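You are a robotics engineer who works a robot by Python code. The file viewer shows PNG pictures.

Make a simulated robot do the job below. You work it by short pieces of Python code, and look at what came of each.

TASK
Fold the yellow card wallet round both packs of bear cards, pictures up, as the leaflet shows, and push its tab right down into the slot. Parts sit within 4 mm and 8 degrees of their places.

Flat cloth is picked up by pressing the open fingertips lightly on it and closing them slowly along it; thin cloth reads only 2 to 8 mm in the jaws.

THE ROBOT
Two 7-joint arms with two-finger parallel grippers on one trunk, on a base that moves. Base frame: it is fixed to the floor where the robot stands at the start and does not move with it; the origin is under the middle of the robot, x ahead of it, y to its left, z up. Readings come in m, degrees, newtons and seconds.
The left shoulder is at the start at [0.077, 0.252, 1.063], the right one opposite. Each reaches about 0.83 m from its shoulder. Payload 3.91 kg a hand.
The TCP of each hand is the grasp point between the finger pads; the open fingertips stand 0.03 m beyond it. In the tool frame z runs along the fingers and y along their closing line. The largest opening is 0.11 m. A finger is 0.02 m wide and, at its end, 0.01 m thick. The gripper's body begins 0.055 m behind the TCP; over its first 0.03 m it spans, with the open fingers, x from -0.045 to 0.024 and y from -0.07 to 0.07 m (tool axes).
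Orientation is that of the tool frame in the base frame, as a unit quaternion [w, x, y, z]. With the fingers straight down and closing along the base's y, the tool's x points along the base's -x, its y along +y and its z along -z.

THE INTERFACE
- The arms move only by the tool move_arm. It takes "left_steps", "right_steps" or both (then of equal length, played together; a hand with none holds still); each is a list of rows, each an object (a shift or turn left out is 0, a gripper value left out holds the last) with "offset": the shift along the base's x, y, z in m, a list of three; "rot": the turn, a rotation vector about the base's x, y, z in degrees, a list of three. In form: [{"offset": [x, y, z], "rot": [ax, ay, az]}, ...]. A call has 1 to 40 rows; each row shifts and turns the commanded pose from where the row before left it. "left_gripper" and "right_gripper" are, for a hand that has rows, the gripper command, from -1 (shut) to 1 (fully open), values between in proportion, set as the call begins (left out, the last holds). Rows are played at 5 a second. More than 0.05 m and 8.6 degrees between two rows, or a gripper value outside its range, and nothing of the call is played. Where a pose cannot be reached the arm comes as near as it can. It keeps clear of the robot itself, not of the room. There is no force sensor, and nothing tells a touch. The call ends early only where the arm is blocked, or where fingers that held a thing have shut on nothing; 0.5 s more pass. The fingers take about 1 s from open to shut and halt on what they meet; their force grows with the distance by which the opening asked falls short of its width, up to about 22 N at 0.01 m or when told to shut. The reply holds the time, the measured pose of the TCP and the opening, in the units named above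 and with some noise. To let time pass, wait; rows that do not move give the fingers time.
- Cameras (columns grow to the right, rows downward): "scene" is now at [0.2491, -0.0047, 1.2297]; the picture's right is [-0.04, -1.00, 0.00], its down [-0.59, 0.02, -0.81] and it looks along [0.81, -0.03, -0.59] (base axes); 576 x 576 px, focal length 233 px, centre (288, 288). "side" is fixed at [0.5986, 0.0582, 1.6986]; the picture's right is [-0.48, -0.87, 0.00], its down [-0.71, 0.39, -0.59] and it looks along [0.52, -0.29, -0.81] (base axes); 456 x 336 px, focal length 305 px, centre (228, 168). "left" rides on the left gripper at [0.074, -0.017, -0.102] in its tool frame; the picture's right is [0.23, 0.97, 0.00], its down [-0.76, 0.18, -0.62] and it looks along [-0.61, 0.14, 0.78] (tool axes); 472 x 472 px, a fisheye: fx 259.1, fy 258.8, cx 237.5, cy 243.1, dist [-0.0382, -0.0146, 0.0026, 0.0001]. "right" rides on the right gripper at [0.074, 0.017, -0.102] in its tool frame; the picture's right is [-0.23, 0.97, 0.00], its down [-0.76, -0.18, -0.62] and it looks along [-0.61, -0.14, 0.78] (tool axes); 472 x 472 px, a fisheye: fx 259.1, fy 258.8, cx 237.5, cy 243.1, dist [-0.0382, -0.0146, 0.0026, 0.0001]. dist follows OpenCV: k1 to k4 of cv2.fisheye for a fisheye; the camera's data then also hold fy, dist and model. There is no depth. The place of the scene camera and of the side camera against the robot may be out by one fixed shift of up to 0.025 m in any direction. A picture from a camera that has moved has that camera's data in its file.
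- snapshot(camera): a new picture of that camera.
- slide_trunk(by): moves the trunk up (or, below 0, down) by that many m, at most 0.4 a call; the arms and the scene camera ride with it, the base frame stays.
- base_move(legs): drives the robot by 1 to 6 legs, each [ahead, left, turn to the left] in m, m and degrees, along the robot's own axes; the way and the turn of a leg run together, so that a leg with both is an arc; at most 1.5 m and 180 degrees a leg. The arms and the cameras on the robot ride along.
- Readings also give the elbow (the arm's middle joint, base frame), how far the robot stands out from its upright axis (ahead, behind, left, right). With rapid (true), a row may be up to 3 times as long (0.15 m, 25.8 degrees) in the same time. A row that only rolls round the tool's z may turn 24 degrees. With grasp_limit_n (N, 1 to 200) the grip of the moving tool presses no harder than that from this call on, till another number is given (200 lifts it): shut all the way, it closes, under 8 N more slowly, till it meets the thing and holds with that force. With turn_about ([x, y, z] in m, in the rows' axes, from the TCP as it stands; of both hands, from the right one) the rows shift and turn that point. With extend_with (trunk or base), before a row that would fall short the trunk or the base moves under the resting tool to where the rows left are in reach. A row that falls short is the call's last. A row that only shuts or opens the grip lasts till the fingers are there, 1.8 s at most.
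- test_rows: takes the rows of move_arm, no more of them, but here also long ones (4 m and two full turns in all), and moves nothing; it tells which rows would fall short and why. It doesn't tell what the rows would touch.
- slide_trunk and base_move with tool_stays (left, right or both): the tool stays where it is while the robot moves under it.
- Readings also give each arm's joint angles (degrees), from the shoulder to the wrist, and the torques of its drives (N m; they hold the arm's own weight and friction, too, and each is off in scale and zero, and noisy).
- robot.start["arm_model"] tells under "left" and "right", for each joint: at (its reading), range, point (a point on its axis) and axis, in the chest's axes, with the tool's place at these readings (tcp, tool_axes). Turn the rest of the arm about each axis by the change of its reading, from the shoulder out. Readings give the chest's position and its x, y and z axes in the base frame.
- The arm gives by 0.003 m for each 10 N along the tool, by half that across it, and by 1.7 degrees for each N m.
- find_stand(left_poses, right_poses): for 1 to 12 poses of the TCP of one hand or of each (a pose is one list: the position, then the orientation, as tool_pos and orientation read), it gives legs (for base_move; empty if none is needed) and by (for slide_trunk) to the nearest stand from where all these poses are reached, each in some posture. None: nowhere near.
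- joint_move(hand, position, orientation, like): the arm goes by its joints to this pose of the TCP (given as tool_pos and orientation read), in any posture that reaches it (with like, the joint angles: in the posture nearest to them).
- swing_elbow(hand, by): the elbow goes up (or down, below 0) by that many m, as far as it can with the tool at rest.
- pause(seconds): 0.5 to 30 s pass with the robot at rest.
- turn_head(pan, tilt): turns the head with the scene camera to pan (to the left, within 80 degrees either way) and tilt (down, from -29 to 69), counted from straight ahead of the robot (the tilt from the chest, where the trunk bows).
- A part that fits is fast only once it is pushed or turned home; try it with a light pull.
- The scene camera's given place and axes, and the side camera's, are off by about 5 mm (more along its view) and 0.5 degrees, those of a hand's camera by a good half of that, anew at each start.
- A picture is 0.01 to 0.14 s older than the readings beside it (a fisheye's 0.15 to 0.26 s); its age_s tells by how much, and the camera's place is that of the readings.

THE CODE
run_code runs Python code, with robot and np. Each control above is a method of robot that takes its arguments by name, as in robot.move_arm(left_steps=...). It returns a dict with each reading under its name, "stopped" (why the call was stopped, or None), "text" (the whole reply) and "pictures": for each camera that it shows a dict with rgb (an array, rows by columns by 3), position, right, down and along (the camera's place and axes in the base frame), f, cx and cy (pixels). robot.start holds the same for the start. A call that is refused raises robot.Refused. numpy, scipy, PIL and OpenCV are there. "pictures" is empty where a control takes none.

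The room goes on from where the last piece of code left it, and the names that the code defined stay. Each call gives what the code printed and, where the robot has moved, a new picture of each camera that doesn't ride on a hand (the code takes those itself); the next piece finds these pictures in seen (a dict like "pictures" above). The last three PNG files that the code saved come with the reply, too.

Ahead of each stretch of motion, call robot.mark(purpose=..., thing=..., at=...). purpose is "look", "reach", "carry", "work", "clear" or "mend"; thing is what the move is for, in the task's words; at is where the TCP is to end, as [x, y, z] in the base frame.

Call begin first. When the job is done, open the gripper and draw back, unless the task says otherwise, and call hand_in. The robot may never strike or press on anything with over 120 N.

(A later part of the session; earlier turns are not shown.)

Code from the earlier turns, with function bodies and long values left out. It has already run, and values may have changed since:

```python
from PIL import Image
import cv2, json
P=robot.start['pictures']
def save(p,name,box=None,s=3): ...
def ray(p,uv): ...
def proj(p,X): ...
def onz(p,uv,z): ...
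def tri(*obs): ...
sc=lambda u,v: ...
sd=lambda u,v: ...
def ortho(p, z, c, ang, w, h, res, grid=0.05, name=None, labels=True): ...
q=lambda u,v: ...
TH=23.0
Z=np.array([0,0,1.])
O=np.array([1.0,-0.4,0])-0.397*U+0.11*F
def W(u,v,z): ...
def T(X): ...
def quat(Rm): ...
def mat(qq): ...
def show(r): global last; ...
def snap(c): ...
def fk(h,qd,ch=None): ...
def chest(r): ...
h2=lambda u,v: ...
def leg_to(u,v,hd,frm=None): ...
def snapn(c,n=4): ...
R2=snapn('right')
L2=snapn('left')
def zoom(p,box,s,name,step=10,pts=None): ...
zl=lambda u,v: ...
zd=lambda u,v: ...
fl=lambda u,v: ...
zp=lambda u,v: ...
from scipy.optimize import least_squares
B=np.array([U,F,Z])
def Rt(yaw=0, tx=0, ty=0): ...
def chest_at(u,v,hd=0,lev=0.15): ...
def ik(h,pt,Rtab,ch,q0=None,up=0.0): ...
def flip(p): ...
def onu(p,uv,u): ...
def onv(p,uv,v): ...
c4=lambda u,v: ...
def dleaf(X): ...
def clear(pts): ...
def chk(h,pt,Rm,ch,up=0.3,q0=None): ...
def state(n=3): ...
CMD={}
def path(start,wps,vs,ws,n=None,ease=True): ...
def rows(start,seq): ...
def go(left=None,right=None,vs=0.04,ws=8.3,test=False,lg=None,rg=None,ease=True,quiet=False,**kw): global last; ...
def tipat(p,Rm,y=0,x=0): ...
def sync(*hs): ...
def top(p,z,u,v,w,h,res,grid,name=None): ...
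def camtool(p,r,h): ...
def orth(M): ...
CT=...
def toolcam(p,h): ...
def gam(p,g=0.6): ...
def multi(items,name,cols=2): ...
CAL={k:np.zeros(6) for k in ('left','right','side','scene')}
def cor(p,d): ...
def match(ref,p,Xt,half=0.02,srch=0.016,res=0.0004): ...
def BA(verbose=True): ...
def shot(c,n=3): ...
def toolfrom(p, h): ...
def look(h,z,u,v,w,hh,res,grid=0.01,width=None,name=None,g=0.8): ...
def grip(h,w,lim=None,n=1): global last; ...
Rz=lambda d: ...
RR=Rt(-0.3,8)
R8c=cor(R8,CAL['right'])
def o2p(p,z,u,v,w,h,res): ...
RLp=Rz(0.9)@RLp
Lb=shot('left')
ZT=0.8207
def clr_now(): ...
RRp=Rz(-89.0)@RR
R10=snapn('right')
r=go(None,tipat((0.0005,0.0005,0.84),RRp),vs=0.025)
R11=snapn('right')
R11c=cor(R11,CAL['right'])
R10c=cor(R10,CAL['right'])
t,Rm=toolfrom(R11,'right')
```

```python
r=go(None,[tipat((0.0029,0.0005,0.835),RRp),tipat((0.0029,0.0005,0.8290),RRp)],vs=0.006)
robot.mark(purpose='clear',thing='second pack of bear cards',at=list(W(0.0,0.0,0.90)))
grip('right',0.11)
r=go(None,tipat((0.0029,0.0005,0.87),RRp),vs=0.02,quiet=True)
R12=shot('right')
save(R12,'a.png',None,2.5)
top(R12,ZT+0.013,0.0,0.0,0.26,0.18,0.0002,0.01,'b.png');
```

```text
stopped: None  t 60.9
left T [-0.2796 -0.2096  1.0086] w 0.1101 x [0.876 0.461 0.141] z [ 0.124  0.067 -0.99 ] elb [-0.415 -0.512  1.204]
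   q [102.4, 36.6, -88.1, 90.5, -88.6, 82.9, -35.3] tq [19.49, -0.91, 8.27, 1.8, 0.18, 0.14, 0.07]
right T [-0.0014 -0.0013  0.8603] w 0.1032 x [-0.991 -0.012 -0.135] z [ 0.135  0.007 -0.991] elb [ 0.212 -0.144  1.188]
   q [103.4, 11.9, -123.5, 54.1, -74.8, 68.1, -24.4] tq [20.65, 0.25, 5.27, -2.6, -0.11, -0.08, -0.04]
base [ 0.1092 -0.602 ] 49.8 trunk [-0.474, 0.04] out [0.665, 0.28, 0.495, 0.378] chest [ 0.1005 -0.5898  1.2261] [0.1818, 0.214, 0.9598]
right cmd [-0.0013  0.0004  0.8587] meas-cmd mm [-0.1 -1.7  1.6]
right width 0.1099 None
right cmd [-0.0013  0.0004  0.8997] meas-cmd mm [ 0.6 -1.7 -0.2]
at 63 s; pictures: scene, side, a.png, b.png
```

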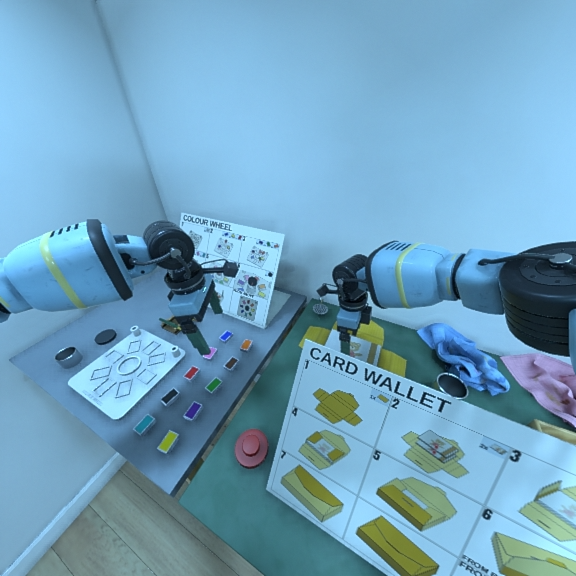

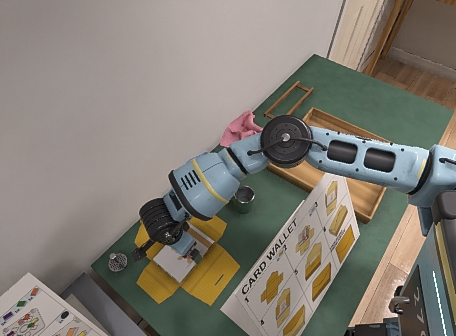

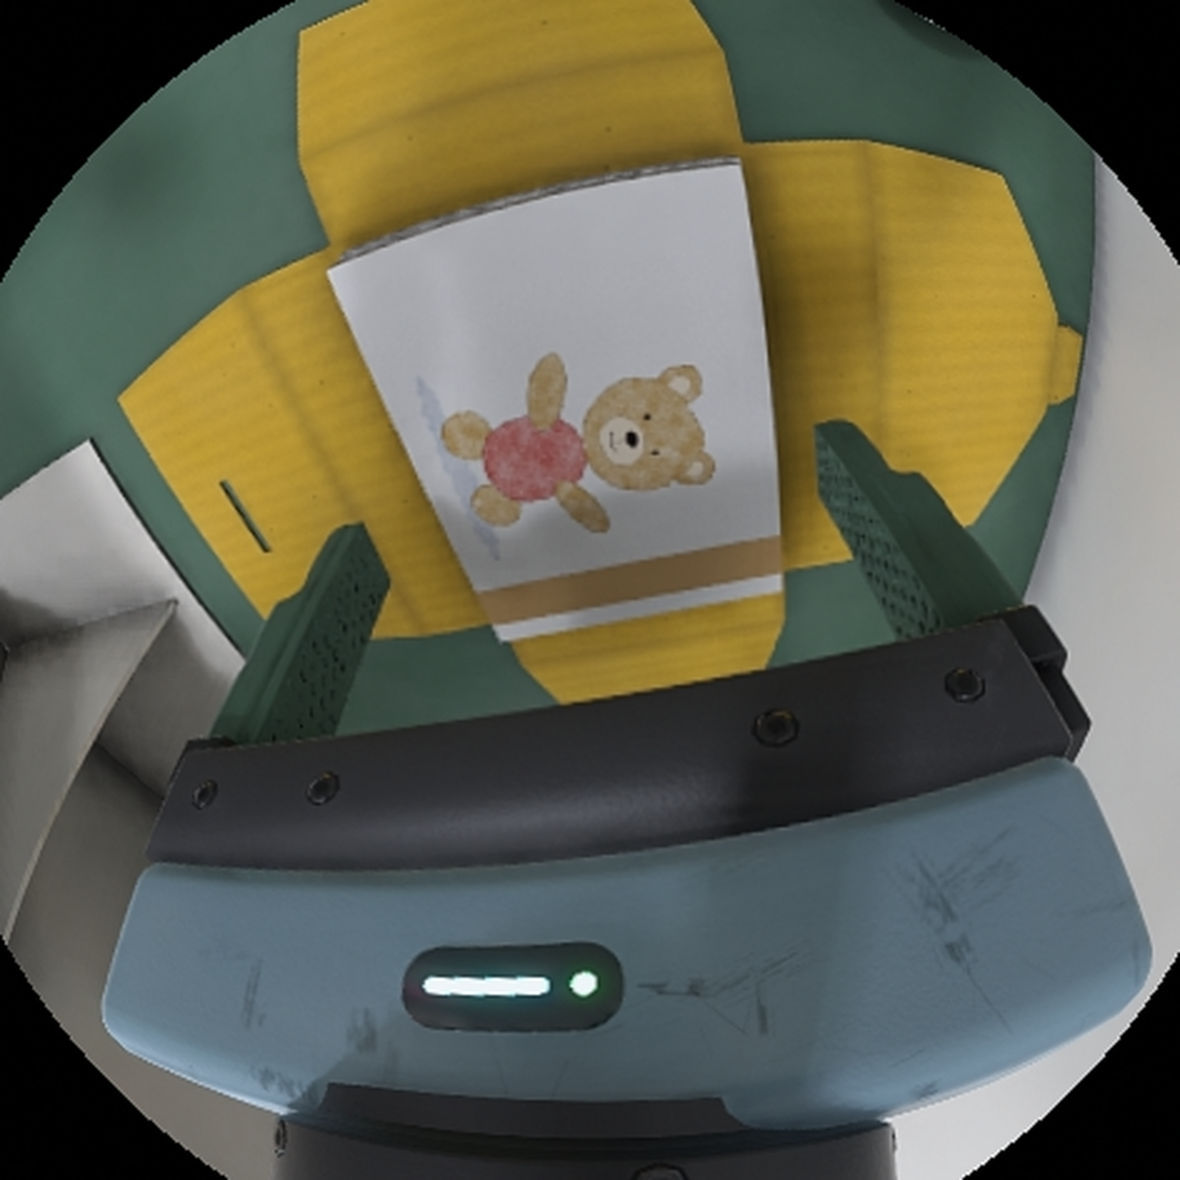

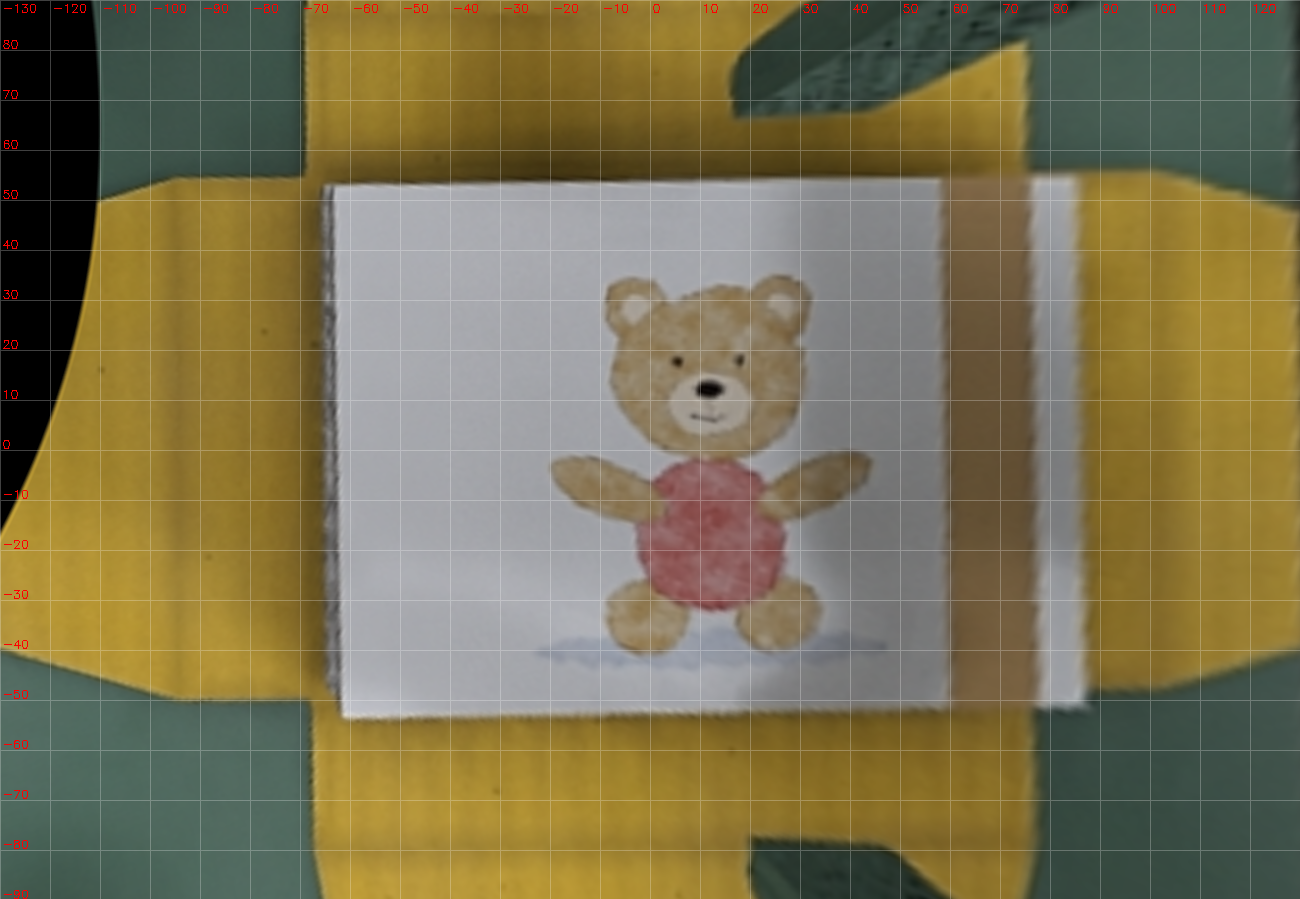

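```python
DIM=dict(a=76.,b=56.,sw=55.,hs=28.,ls=39.5,ts=43.5,hf=30.5,lf=65.,tf=64.,sl=41.2,hb=33.,lb=72.2,cb=46.3,wb=68.5,tb=20.,lt=13.7,wf=76.)
ANG=['Lw','Lf','Rw','Rf','Fw','Ff','Bw','Bl','Bt']
WS=dict(u=10.,v=1.,z=821.,yaw=0.7,rx=0.,ry=0.,pu=0.,pv=0.,pyaw=0.,ph=15.5,**{k:0. for k in ANG})
def panels(s,D=None):
    D=D or DIM; out={}
    def chain(n,off,segs):
        n=np.array(n,float); t=np.array([-n[1],n[0],0]); o=n*off; a=0
        for nm,L,poly in segs:
            a+=np.radians(s[nm]); d=n*np.cos(a)+Z*np.sin(a)
            out[nm]=np.array([o+d*y+t*x for x,y in poly]); 
            if nm=='Ff': out['slot']=np.array([o+d*(D['sl']+y)+t*x for x,y in ((17,-2),(-17,-2),(-17,2),(17,2))])
            o=o+d*L
    rect=lambda w,h:[(-w,0),(w,0),(w,h),(-w,h)]
    for k,n in (('L',(-1,0,0)),('R',(1,0,0))):
        chain(n,D['a'],[(k+'w',D['hs'],rect(D['sw'],D['hs'])),(k+'f',D['ls'],[(-D['sw'],0),(D['sw'],0),(D['ts'],D['ls']),(-D['ts'],D['ls'])])])
    w=D['wf']
    chain((0,-1,0),D['b'],[('Fw',D['hf'],rect(w,D['hf'])),('Ff',D['lf'],[(-w,0),(w,0),(D['tf'],D['lf']),(-D['tf'],D['lf'])])])
    chain((0,1,0),D['b'],[('Bw',D['hb'],rect(w,D['hb'])),('Bl',D['lb'],[(-w,0),(w,0),(D['wb'],D['cb']),(D['tb'],D['lb']),(-D['tb'],D['lb']),(-D['wb'],D['cb'])]),('Bt',D['lt'],[(-16,0),(16,0),(16,5),(12,D['lt']),(-12,D['lt']),(-16,5)])])
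    out['base']=np.array([(-D['a'],-D['b'],0),(-D['a'],D['b'],0),(D['a'],D['b'],0),(D['a'],-D['b'],0)],float)
    out['pack']=np.array([(-72.2,-51.7,0),(-72.2,51.7,0),(72.2,51.7,0),(72.2,-51.7,0)])@Rz(s['pyaw']).T+[s['pu'],s['pv'],s['ph']]
    Rm=cv2.Rodrigues(np.radians([s['rx'],s['ry'],0.]))[0]@Rz(s['yaw'])
    return {k:(v@Rm.T+[s['u'],s['v'],s['z']])/1000 for k,v in out.items()}
def WT(X): return O+np.atleast_2d(X)@B
def hshot(h,n=3):
    p=snapn(h,n); t,Rm=CMD[h]; ct,cR=CT[h]; M=B.T@Rm@cR
    o=dict(p); o.update(position=W(*(t+Rm@ct)),right=M[:,0],down=M[:,1],along=M[:,2])
    o=cor(o,CAL[h]); o['tool']=(t.copy(),Rm.copy(),last[h+'_gripper_width']); return o
def hitbox(c,X,lo,hi):
    d=X-c; d=np.where(np.abs(d)<1e-9,1e-9,d); t0=(np.array(lo)-c)/d; t1=(np.array(hi)-c)/d
    a=np.minimum(t0,t1).max(1); b=np.maximum(t0,t1).min(1); return (a<b)&(a<1)&(b>0)
def visible(p,X,PN,skip=()):
    c=T(p['position']); ok=np.ones(len(X),bool)
    for k,Q in PN.items():
        if k=='slot' or k in skip: continue
        n=np.cross(Q[1]-Q[0],Q[2]-Q[1]); n/=np.linalg.norm(n); den=(X-c)@n; t=((Q[0]-c)@n)/np.where(np.abs(den)<1e-9,1e-9,den)
        Y=c+t[:,None]*(X-c); ins=(t>0)&(t<0.99)
        for i in range(len(Q)): ins&=np.cross(Q[(i+1)%len(Q)]-Q[i],Y-Q[i])@n>0
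        ok&=~ins
    if 'tool' in p:
        t,Rm,w=p['tool']; Xl=(X-t)@Rm; cl=(c-t)@Rm; w/=2
        for lo,hi in (((-.05,-.075,-.2),(.026,.075,-.052)),((-.013,w-.002,-.06),(.013,w+.013,.033)),((-.013,-w-.013,-.06),(.013,-w+.002,.033)),((-.016,w,-.06),(.016,w+.018,.008)),((-.016,-w-.018,-.06),(.016,-w,.008))):
            ok&=~hitbox(cl,Xl,lo,hi)
    uv=proj(p,WT(X)); H_,W_=p['rgb'].shape[:2]
    ok&=(uv[:,0]>4)&(uv[:,0]<W_-4)&(uv[:,1]>4)&(uv[:,1]<H_-4)
    if p.get('model'): ok&=np.hypot(uv[:,0]-p['cx'],uv[:,1]-p['cy'])<262
    return ok
def over(p,s,name=None,sc=3,box=None,g=0.8):
    PN=panels(s)
    if box is None:
        uv=proj(p,WT(np.vstack(list(PN.values())))); H_,W_=p['rgb'].shape[:2]
        box=(int(max(0,uv[:,0].min()-12)),int(max(0,uv[:,1].min()-12)),int(min(W_,uv[:,0].max()+12)),int(min(H_,uv[:,1].max()+12)))
        sc=min(1300/(box[2]-box[0]),1000/(box[3]-box[1]))
    im=Image.fromarray(gam(p,g)['rgb']).crop(box); im=np.array(im.resize((int(im.width*sc),int(im.height*sc)),Image.BICUBIC))
    for k,Q in PN.items():
        for i in range(len(Q)):
            a,b=Q[i],Q[(i+1)%len(Q)]; X=a+np.linspace(0,1,max(2,int(np.linalg.norm(b-a)/0.004)))[:,None]*(b-a)
            vis=visible(p,X,PN,(k,))
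            for (x,y),v_ in zip((proj(p,WT(X))-box[:2])*sc,vis):
                if v_: cv2.circle(im,(int(x),int(y)),1,(0,0,255) if k=='pack' else (255,0,0),-1)
    if name: Image.fromarray(im).save(name)
    return im
from scipy.ndimage import map_coordinates
def feat(p):
    f=p['rgb'].astype(np.float32); return (f[...,0]-f[...,2])/(f[...,0]+f[...,2]+20), f
def fit(ps,s,free,dims=(),rng=(10,6,3,3),only=None,prior=None,pts=None,verbose=True):
    s=dict(s); D=dict(DIM); s0=dict(s); keys=list(free)+list(dims); FE=[feat(p) for p in ps]
    sig={'rx':0.3,'ry':0.3,'z':1.5}; sig.update(prior or {})
    def setx(x):
        a=dict(s); d=dict(D)
        for k,v in zip(keys,x): (d if k in dims else a)[k]=v
        return a,d
    for R_n in rng:
        PN=panels(s,D); M=[]
        for p,(Y,rgb) in zip(ps,FE):
            if R_n==0: break
            for k,Q in PN.items():
                if k in('slot',) or (only and k not in only): continue
                cen=proj(p,WT(Q.mean(0)))[0]
                for i in range(len(Q)):
                    a,b=Q[i],Q[(i+1)%len(Q)]; n=max(2,int(np.linalg.norm(b-a)/0.003)); ts=(np.arange(n)+.5)/n
                    X=a+ts[:,None]*(b-a); vis=visible(p,X,PN,(k,))
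                    if not vis.any(): continue
                    ts=ts[vis];X=X[vis]; uv=proj(p,WT(X)); d=proj(p,WT(X+(b-a)*0.01))-uv; d/=np.linalg.norm(d,axis=1)[:,None]+1e-12
                    nn=np.c_[-d[:,1],d[:,0]]; inn=proj(p,WT(X+(Q.mean(0)-X)*0.02))-uv; nn*=-np.sign((nn*inn).sum(1))[:,None]
                    # what the model has just outside this edge
                    c=T(p['position']); keep=[]
                    dirs=np.array([B@ray(p,x)[1] for x in uv+nn*2.0]); best=np.full(len(X),9.); who=np.array(['bg']*len(X),object)
                    for k2,Q2 in PN.items():
                        if k2=='slot': continue
                        n2=np.cross(Q2[1]-Q2[0],Q2[2]-Q2[1]); t=((Q2[0]-c)@n2)/(dirs@n2+1e-15); Yp=c+t[:,None]*dirs; ins=(t>0)&(t<best)
                        for j in range(len(Q2)): ins&=np.cross(Q2[(j+1)%len(Q2)]-Q2[j],Yp-Q2[j])@n2>0
                        best[ins]=t[ins]; who[ins]=k2
                    good=np.ones(len(X),bool) if k=='pack' else (who=='bg')|(who=='pack')
                    o=np.arange(-R_n-2,R_n+2.01,0.25); G=uv[:,None]+o[None,:,None]*nn[:,None]-0.5
                    ch=(rgb[...,2] if k=='pack' else rgb[...,0]-rgb[...,2])
                    pr=map_coordinates(ch,[G[...,1],G[...,0]],order=1,mode='nearest'); gr=(pr[:,:-8]-pr[:,8:])[:,4:-4]; oo=o[8:-8]
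                    j=gr.argmax(1); mx=gr.max(1); good&=(mx>22)&(j>0)&(j<len(oo)-1)
                    wgt=np.clip(gr-0.5*mx[:,None],0,None)*(np.abs(oo[None]-oo[j][:,None])<2); off=(wgt*oo).sum(1)/(wgt.sum(1)+1e-9)
                    if good.any(): M.append((p,k,i,ts[good],(uv+nn*off[:,None])[good],nn[good]))
        def res(x):
            a,d=setx(x); PN=panels(a,d); out=[]
            for p,k,i,ts,tg,nn in M:
                Q=PN[k]; X=Q[i]+ts[:,None]*(Q[(i+1)%len(Q)]-Q[i]); out.append(((proj(p,WT(X))-tg)*nn).sum(1))
            for p,k,i,uv in (pts or []): out+= [(proj(p,WT(PN[k][i]))[0]-uv)]*3
            out.append(np.array([(a[k]-s0[k])/sig.get(k,60.)*2 for k in free]))
            return np.concatenate(out)
        sol=least_squares(res,[(D if k in dims else s)[k] for k in keys],loss='cauchy' if R_n else 'linear',f_scale=max(0.7,R_n/4),max_nfev=25)
        s,D=setx(sol.x)
    if verbose:
        sd_=np.sqrt(np.diag(np.linalg.pinv(sol.jac.T@sol.jac)))
        print('n',len(sol.fun),'med',np.median(np.abs(sol.fun)).round(2),' '.join('%s=%.1f(%.1f)'%(k,v,e) for k,v,e in zip(keys,sol.x,sd_)))
    return (s,D) if dims else s
H12=hshot('right')
POSE=['u','v','z','yaw','rx','ry']; PK=['pu','pv','pyaw','ph']
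s=fit([H12],WS,POSE+PK)
for p in (Lb,R11c,R10c):
    p=dict(p); h='left' if p is Lb or p['position'][1]==Lb['position'][1] else 'right'
    fit([p],WS,POSE,dims=('sw','ls','ts','lf','tf','cb','wb','lt','wf'),only=ANG,rng=(6,3,3))
over(H12,s,'a.png');
```

```text
n 383 med 0.12 u=8.3(0.1) v=3.1(0.1) z=822.3(0.1) yaw=0.3(0.1) rx=-0.1(0.1) ry=0.0(0.1) pu=0.1(0.2) pv=-1.2(0.2) pyaw=0.3(0.1) ph=13.3(0.2)
n 310 med 0.16 u=7.1(0.1) v=-1.0(0.1) z=813.2(0.4) yaw=0.4(0.1) rx=0.0(0.1) ry=-0.1(0.2) sw=57.7(0.3) ls=46.7(0.6) ts=46.2(0.7) lf=73.6(0.6) tf=68.4(0.5) cb=54.3(1.1) wb=71.0(0.6) lt=20.9(0.7) wf=80.1(0.2)
n 214 med 0.04 u=10.5(0.4) v=0.2(0.2) z=820.3(0.5) yaw=0.7(0.1) rx=-0.1(0.1) ry=0.0(0.1) sw=55.1(0.3) ls=15.2(42.0) ts=50.8(13.1) lf=66.4(0.9) tf=64.3(0.6) cb=46.2(0.7) wb=68.5(0.5) lt=13.9(0.7) wf=76.5(0.3)
n 232 med 0.05 u=9.3(0.4) v=2.4(0.2) z=821.0(0.6) yaw=0.5(0.1) rx=0.5(0.3) ry=0.3(0.3) sw=55.2(0.3) ls=39.9(0.5) ts=43.4(0.5) lf=66.7(1.0) tf=64.2(0.7) cb=46.3(0.7) wb=68.6(0.5) lt=13.9(0.7) wf=76.5(0.4)
at 63 s; pictures: a.png
```

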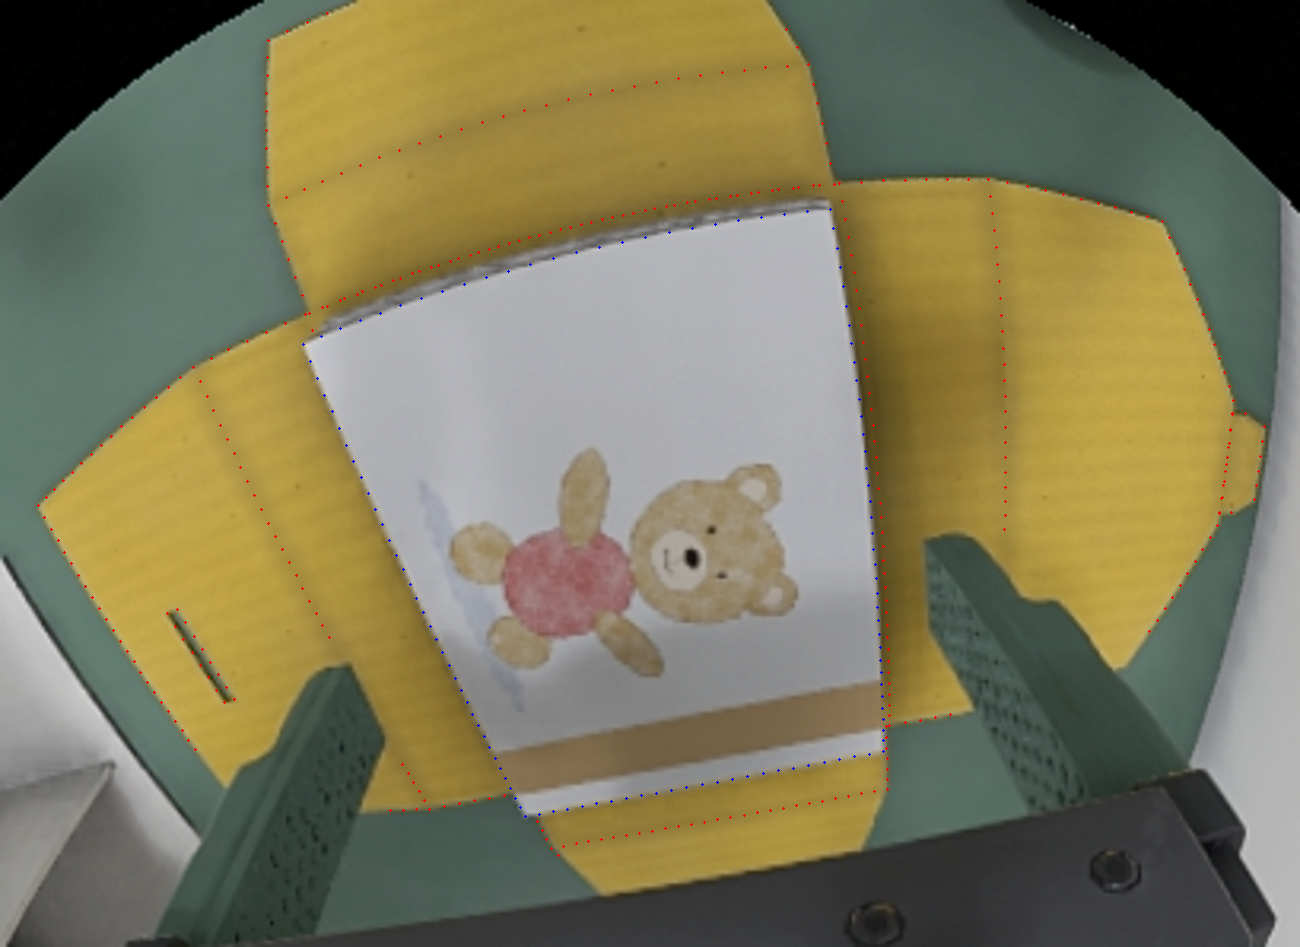

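```python
DIM.update(lf=66.3,wf=76.5,ls=39.9,sl=42.,lt=13.9,sw=55.1,tf=64.2)
WS=fit([H12],s,POSE+PK,rng=(3,3))
print('cup rim',T(tri((R8c,(439/2.2,151/2.2)),(cor(R2,CAL['right']),fl(586,545)),(cor(L2,CAL['left']),fl(1045,667)))[0]))
G=0.045
Ra=Rt(0.4,0,3)
chk('right',*tipat((0.157,0.003,0.82),Ra,y=-G/2),chest(last),up=0,q0=np.array(last['right_joint angles']))
robot.mark(purpose='reach',thing='right side flap of the wallet',at=list(W(0.136,0.003,0.851)))
r=go(None,tipat((0.157,0.003,0.842),Ra,y=-G/2),rg=G);clr_now()
H=hshot('right');s=fit([H],WS,POSE+PK);over(H,s,'a.png');
```

```text
n 386 med 0.07 u=8.7(0.1) v=3.1(0.1) z=821.7(0.1) yaw=0.4(0.0) rx=0.1(0.1) ry=0.1(0.1) pu=-0.3(0.2) pv=-1.2(0.2) pyaw=0.3(0.1) ph=14.0(0.2)
cup rim [ 0.2344 -0.0408  0.8892]
right [0.136 0.003 0.851] q [ 107.   40. -124.   81.  -82.   54. -115.] err 0.0 0.0 elb [ 0.37 -0.13  1.21] clr 0.061
stopped: None  t 66.0
left T [-0.2798 -0.2093  1.0085] w 0.1101 x [0.876 0.461 0.141] z [ 0.124  0.067 -0.99 ] elb [-0.419 -0.509  1.201]
   q [102.5, 36.6, -88.0, 90.6, -88.6, 83.0, -35.2] tq [19.39, -0.94, 8.63, 1.7, 0.14, 0.19, 0.06]
right T [0.1372 0.0019 0.8718] w 0.0445 x [ 0.008 -1.     0.003] z [-0.056 -0.003 -0.998] elb [ 0.383 -0.133  1.209]
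   q [107.7, 42.4, -120.5, 84.0, -84.0, 57.9, -114.6] tq [18.59, -0.16, 7.84, -0.37, -0.07, -0.13, 0.02]
base [ 0.1092 -0.602 ] 49.8 trunk [-0.474, 0.04] out [0.595, 0.28, 0.495, 0.536] chest [ 0.1001 -0.589   1.2256] [0.1832, 0.2156, 0.9591]
right cmd [0.1361 0.0028 0.8731] meas-cmd mm [ 1.1 -0.9 -1.3]
left leaflet clearance 0.198
right leaflet clearance 0.064
n 240 med 0.09 u=8.9(0.1) v=3.1(0.3) z=821.9(0.4) yaw=0.4(0.1) rx=-0.3(0.2) ry=0.3(0.1) pu=-0.2(0.3) pv=-1.2(0.3) pyaw=0.3(0.2) ph=13.7(0.5)
at 66 s; pictures: scene, side, a.png
```

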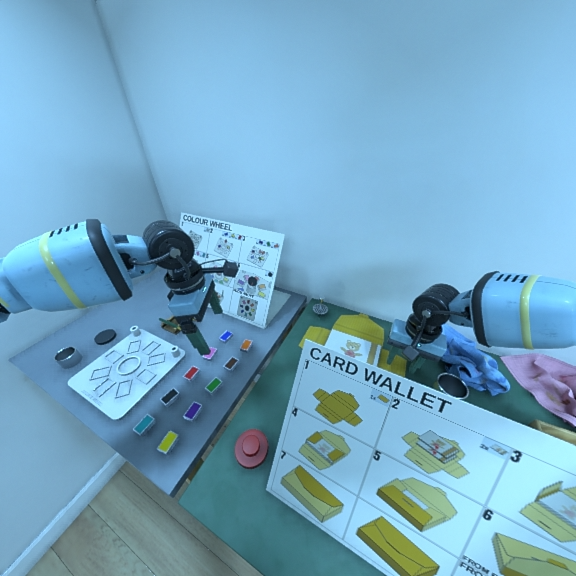

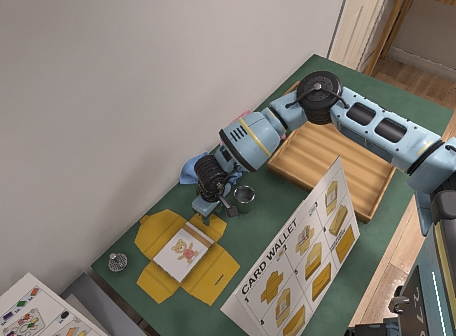

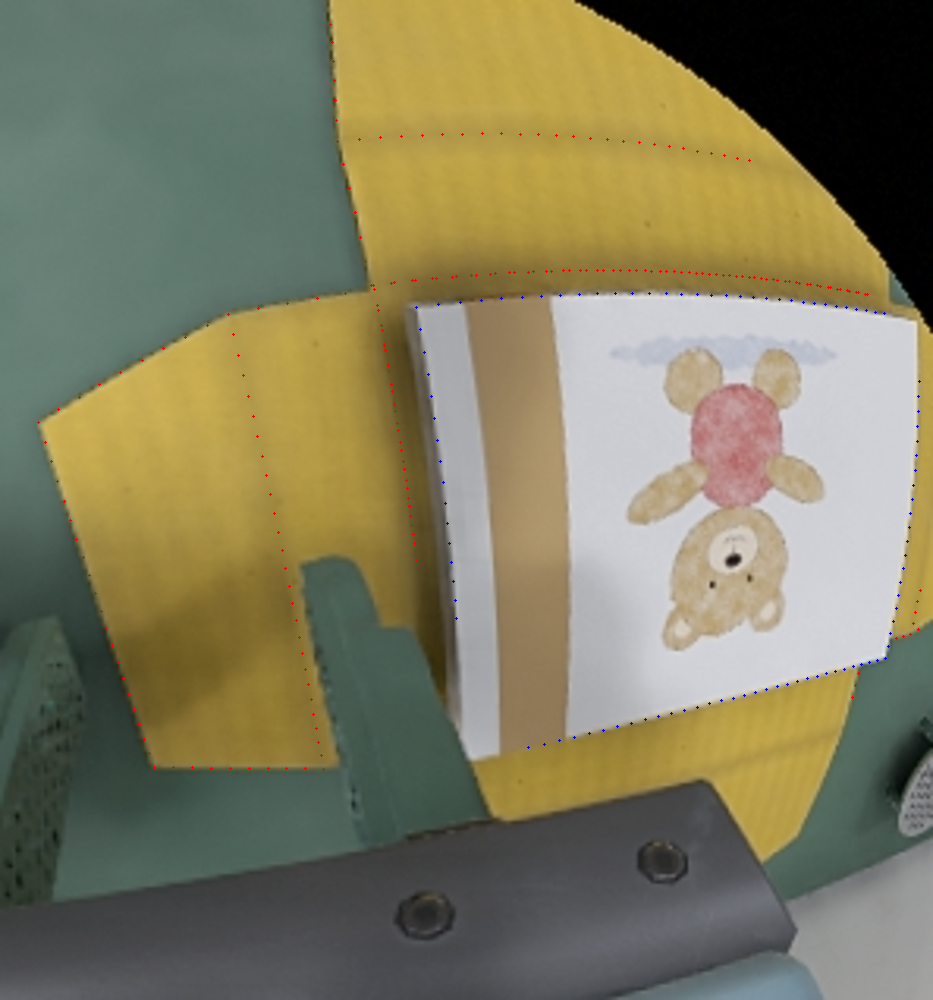

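```python
G=0.0445
r=go(None,[tipat((0.156,0.003,0.826),Ra,y=-G/2),tipat((0.156,0.003,0.8197),Ra,y=-G/2)],vs=0.007)
H=hshot('right');s=fit([H],s,['u','v','z','yaw'],prior={'z':10})
zoom(gam(H),(170,140,290,260),9,'a.png')
```

```text
stopped: None  t 67.4
left T [-0.2795 -0.2096  1.0089] w 0.1101 x [0.876 0.461 0.141] z [ 0.124  0.067 -0.99 ] elb [-0.418 -0.51   1.2  ]
   q [102.4, 36.6, -88.1, 90.5, -88.6, 82.9, -35.3] tq [18.87, -1.03, 7.86, 1.76, 0.08, 0.13, 0.05]
right T [0.1364 0.0028 0.8517] w 0.0449 x [ 0.007 -1.    -0.   ] z [-0.051 -0.    -0.999] elb [ 0.37  -0.13   1.202]
   q [105.8, 40.7, -122.1, 81.5, -83.5, 55.2, -115.1] tq [16.75, -0.86, 6.84, -0.74, 0.09, -0.11, 0.03]
base [ 0.1092 -0.602 ] 49.8 trunk [-0.474, 0.04] out [0.595, 0.28, 0.495, 0.529] chest [ 0.1003 -0.5911  1.2252] [0.1816, 0.2137, 0.9599]
right cmd [0.1354 0.0028 0.8508] meas-cmd mm [ 1.  -0.   0.9]
n 149 med 0.11 u=9.4(0.1) v=2.6(0.1) z=819.3(0.2) yaw=0.5(0.1)
at 67 s; pictures: scene, side, a.png
```

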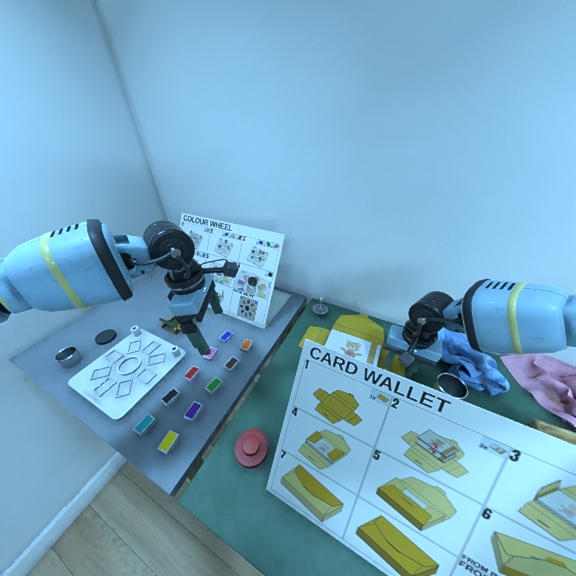

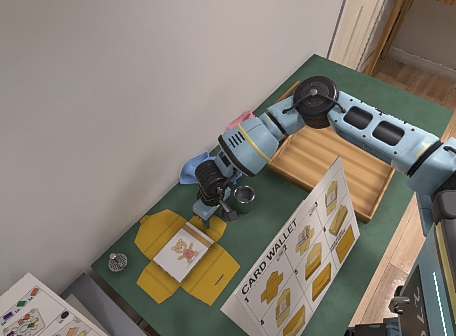

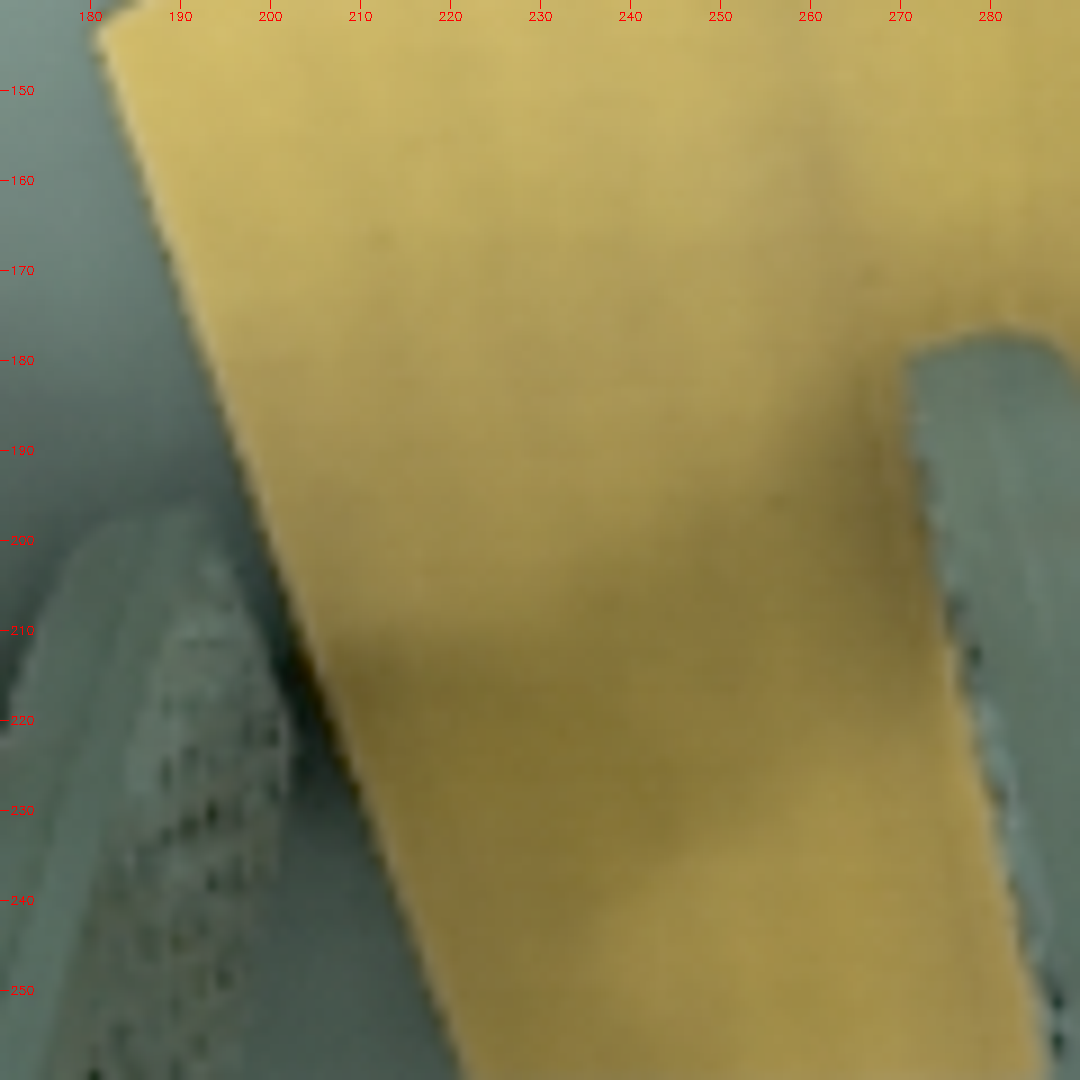

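```python
Ra=Rt(0.5,0,1.5)
robot.mark(purpose='work',thing='right side flap of the wallet',at=list(W(0.065,0.003,0.91)))
r=go(None,[tipat((0.155,0.003,0.8200),Ra,y=-G/2),tipat((0.1505,0.003,0.8200),Ra,y=-G/2)],vs=0.002,ws=1)
H=hshot('right');s=fit([H],s,['u','v','z','yaw'],prior={'z':10})
zoom(gam(H),(170,140,290,260),9,'a.png')
```

```text
stopped: None  t 68.8
left T [-0.2794 -0.2094  1.0087] w 0.1101 x [0.876 0.461 0.141] z [ 0.124  0.067 -0.99 ] elb [-0.418 -0.51   1.2  ]
   q [102.4, 36.6, -88.1, 90.5, -88.6, 82.9, -35.3] tq [19.06, -0.66, 8.19, 2.01, 0.17, 0.16, 0.09]
right T [0.1321 0.0021 0.8516] w 0.0443 x [ 0.007 -1.    -0.006] z [-0.027  0.005 -1.   ] elb [ 0.363 -0.128  1.204]
   q [106.0, 39.2, -122.4, 81.0, -84.1, 56.2, -113.7] tq [17.16, -1.47, 7.08, -0.16, 0.09, -0.27, 0.02]
base [ 0.1092 -0.602 ] 49.8 trunk [-0.474, 0.04] out [0.595, 0.28, 0.494, 0.523] chest [ 0.1003 -0.5908  1.2251] [0.1819, 0.2139, 0.9598]
right cmd [0.129  0.0028 0.8506] meas-cmd mm [ 3.  -0.7  1. ]
n 135 med 0.13 u=4.9(0.1) v=2.7(0.1) z=819.6(0.3) yaw=0.5(0.1)
at 69 s; pictures: scene, side, a.png
```

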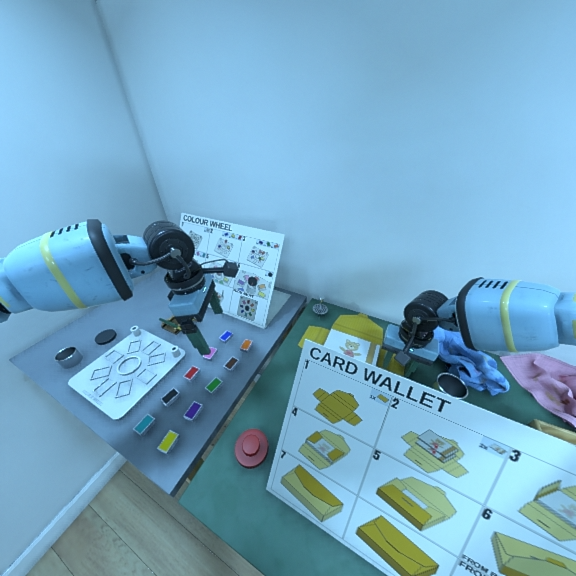

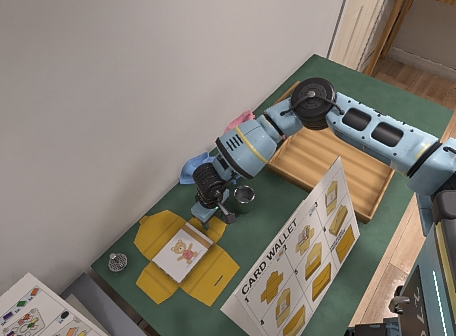

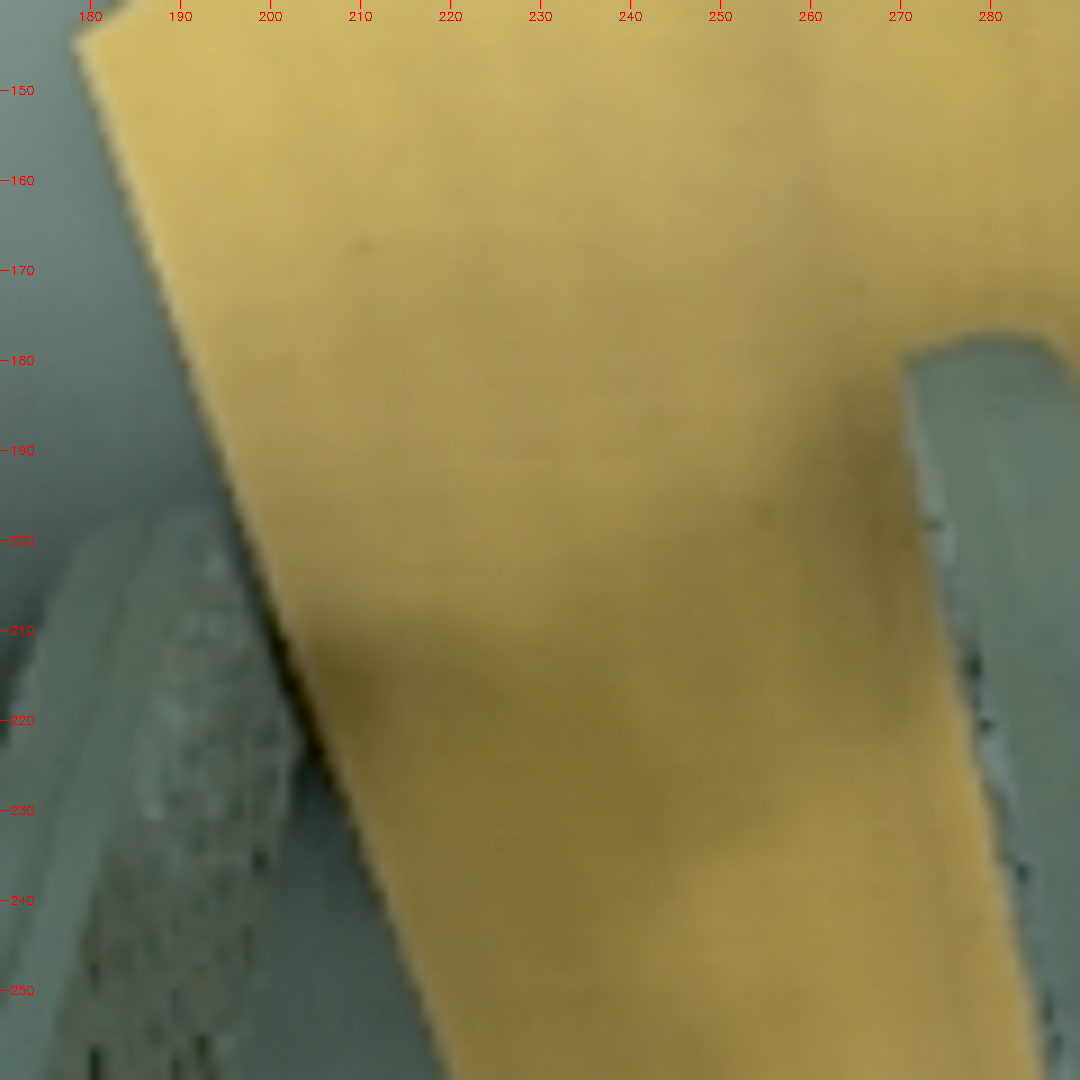

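```python
def sidefit(p,s0,free=('u','v','yaw'),only=None):
    a=dict(s0);a.update(z=818.5,rx=0,ry=0); return fit([p],a,list(free),rng=(2,2,2),only=only)
sidefit(cor(P['side'],CAL['side']),WS,only=['Lw','Lf','Fw','Ff','Bl','Bw'])
Dn=shot('side');sidefit(Dn,WS,only=['Lw','Lf','Fw','Ff','Bl','Bw']);
```

```text
n 271 med 0.2 u=7.7(0.3) v=0.2(0.3) yaw=0.4(0.2)
n 292 med 0.22 u=4.9(0.3) v=2.2(0.3) yaw=0.1(0.2)
at 69 s; pictures: none, as the robot has not moved
```

```python
r=go(None,[tipat((0.149,0.003,0.8225),Ra,y=-G/2),tipat((0.147,0.003,0.828),Ra,y=-G/2),tipat((0.143,0.003,0.838),Ra,y=-G/2)],vs=0.003,quiet=True)
H=hshot('right');s=fit([H],s,['u','v','z','yaw']+PK,prior={'z':10},only=['Fw','Ff','Bw','Bl','pack'])
over(H,s,'a.png');
```

```text
right cmd [0.1215 0.0028 0.8686] meas-cmd mm [0.8 0.2 0.5]
n 153 med 0.11 u=4.3(1.4) v=2.0(1.7) z=820.6(2.3) yaw=0.6(0.8) pu=-0.2(1.4) pv=-1.0(1.8) pyaw=0.5(0.8) ph=13.7(2.3)
at 71 s; pictures: scene, side, a.png
```

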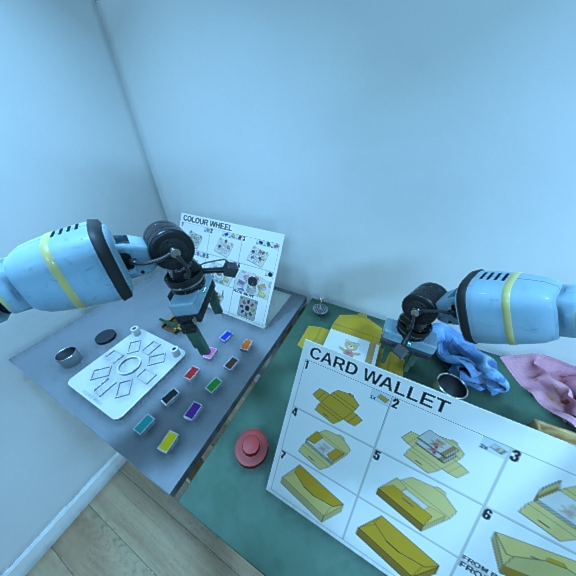

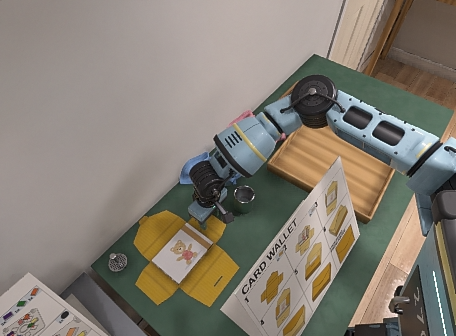

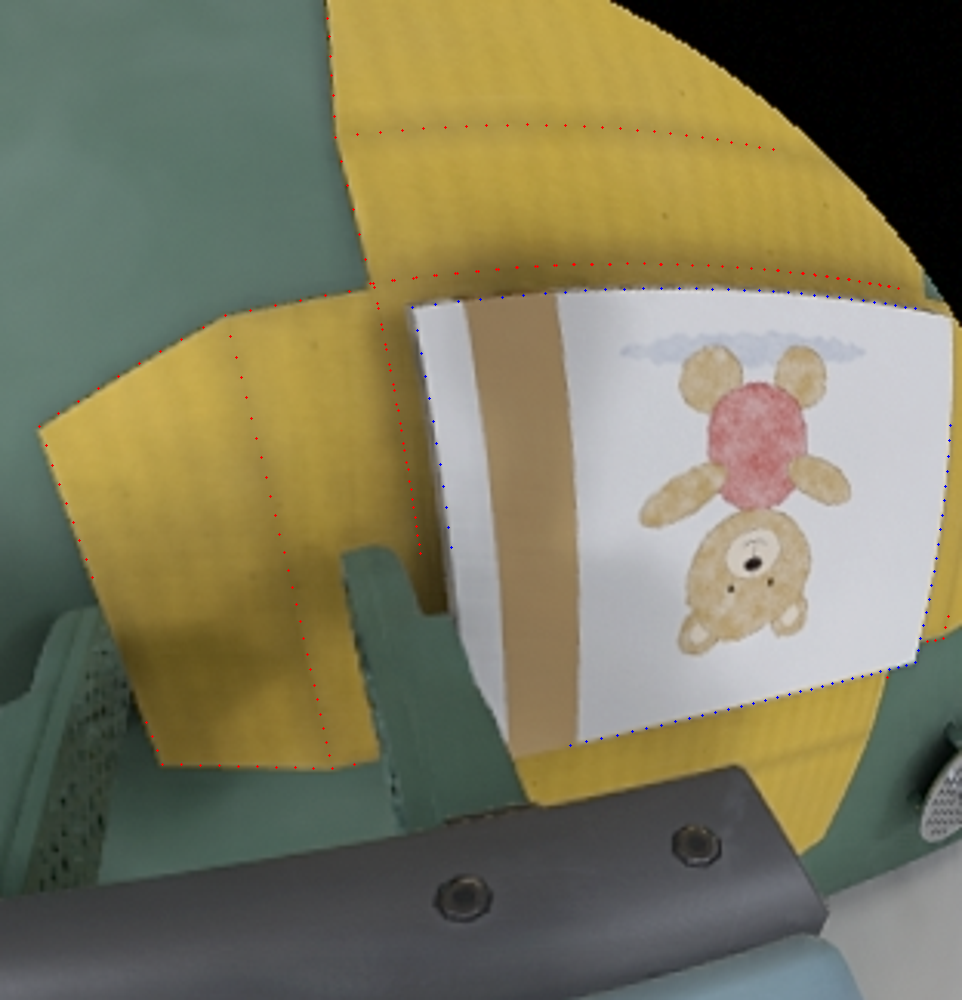

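```python
s=fit([H],s,['u','v','z','yaw','Rw','Rf']+PK,prior={'z':10})
Ra=Rt(0.5,0,3.3)
robot.mark(purpose='mend',thing='right side flap of the wallet',at=list(W(0.126,0.003,0.852)))
r=go(None,[tipat((0.1505,0.002,0.826),Ra,y=-G/2),tipat((0.1505,0.002,0.8205),Ra,y=-G/2)],vs=0.007,quiet=True)
H0=hshot('right');s=fit([H0],s,['u','v','z','yaw'],prior={'z':10});print(last['right_joint torques'])
r=go(None,tipat((0.1468,0.002,0.8205),Ra,y=-G/2),vs=0.002,quiet=True);print(last['right_joint torques'])
H=hshot('right');s=fit([H],s,['u','v','z','yaw'],prior={'z':10})
multi([(gam(p),(170,180,230,240),11,None) for p in (H0,H)],'a.png')
```

```text
n 216 med 0.14 u=4.3(0.2) v=2.2(0.3) z=820.4(0.9) yaw=0.6(0.2) Rw=0.2(2.2) Rf=1.6(3.1) pu=-0.3(0.3) pv=-1.2(0.4) pyaw=0.5(0.2) ph=13.9(0.9)
right cmd [0.13   0.0018 0.8517] meas-cmd mm [-0.2 -1.1 -0.1]
n 141 med 0.11 u=4.7(0.1) v=3.6(0.1) z=819.1(0.3) yaw=0.4(0.1)
[17.7, -0.42, 7.43, -0.9, -0.07, -0.06, -0.02]
right cmd [0.1263 0.0018 0.8517] meas-cmd mm [ 1.1 -0.9  0.8]
[18.43, -0.8, 8.11, -0.78, 0.11, -0.19, -0.06]
n 136 med 0.1 u=3.0(0.1) v=3.2(0.1) z=820.2(0.3) yaw=0.5(0.1)
at 73 s; pictures: scene, side, a.png
```

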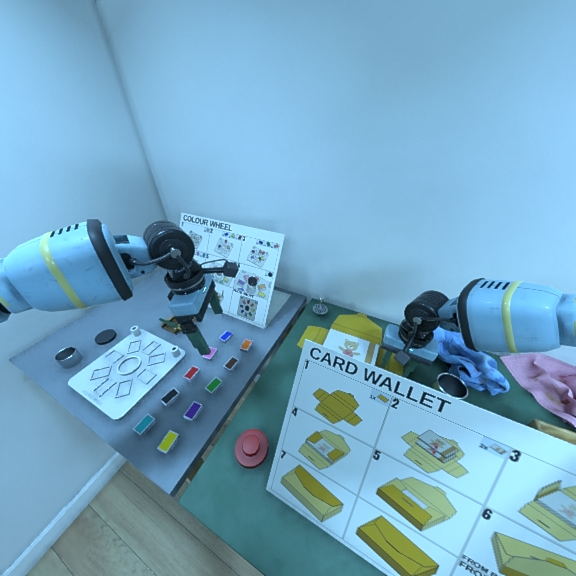

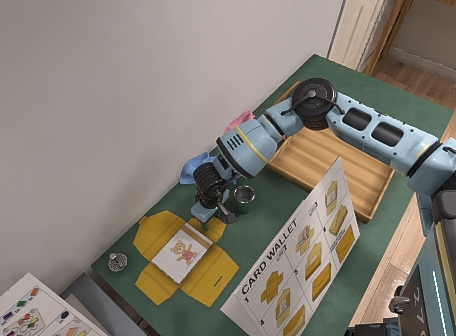

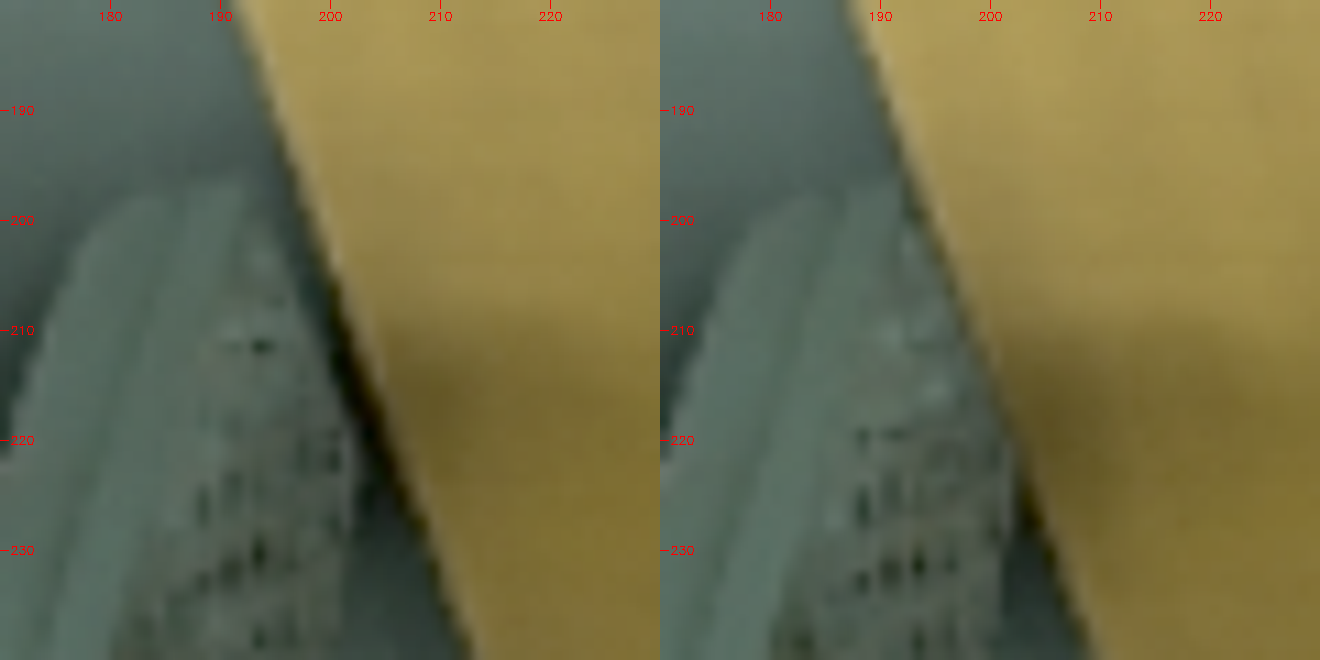

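```python
robot.mark(purpose='work',thing='right side flap of the wallet',at=list(W(0.06,0.003,0.91)))
r=go(None,[tipat((0.146,0.002,0.8208),Ra,y=-G/2),tipat((0.144,0.002,0.8265),Ra,y=-G/2)],vs=0.002,quiet=True)
H=hshot('right');s=fit([H],s,['u','v','z','yaw','Rw','Rf'],prior={'z':10})
over(H,s,'a.png');zoom(gam(H),(160,170,240,250),10,'b.png')
```

```text
right cmd [0.1235 0.0018 0.8577] meas-cmd mm [ 0.4 -0.4 -1.7]
n 152 med 0.11 u=1.9(0.1) v=2.8(0.1) z=822.0(0.4) yaw=0.6(0.1) Rw=-1.1(1.8) Rf=1.1(3.3)
at 75 s; pictures: scene, side, a.png, b.png
```

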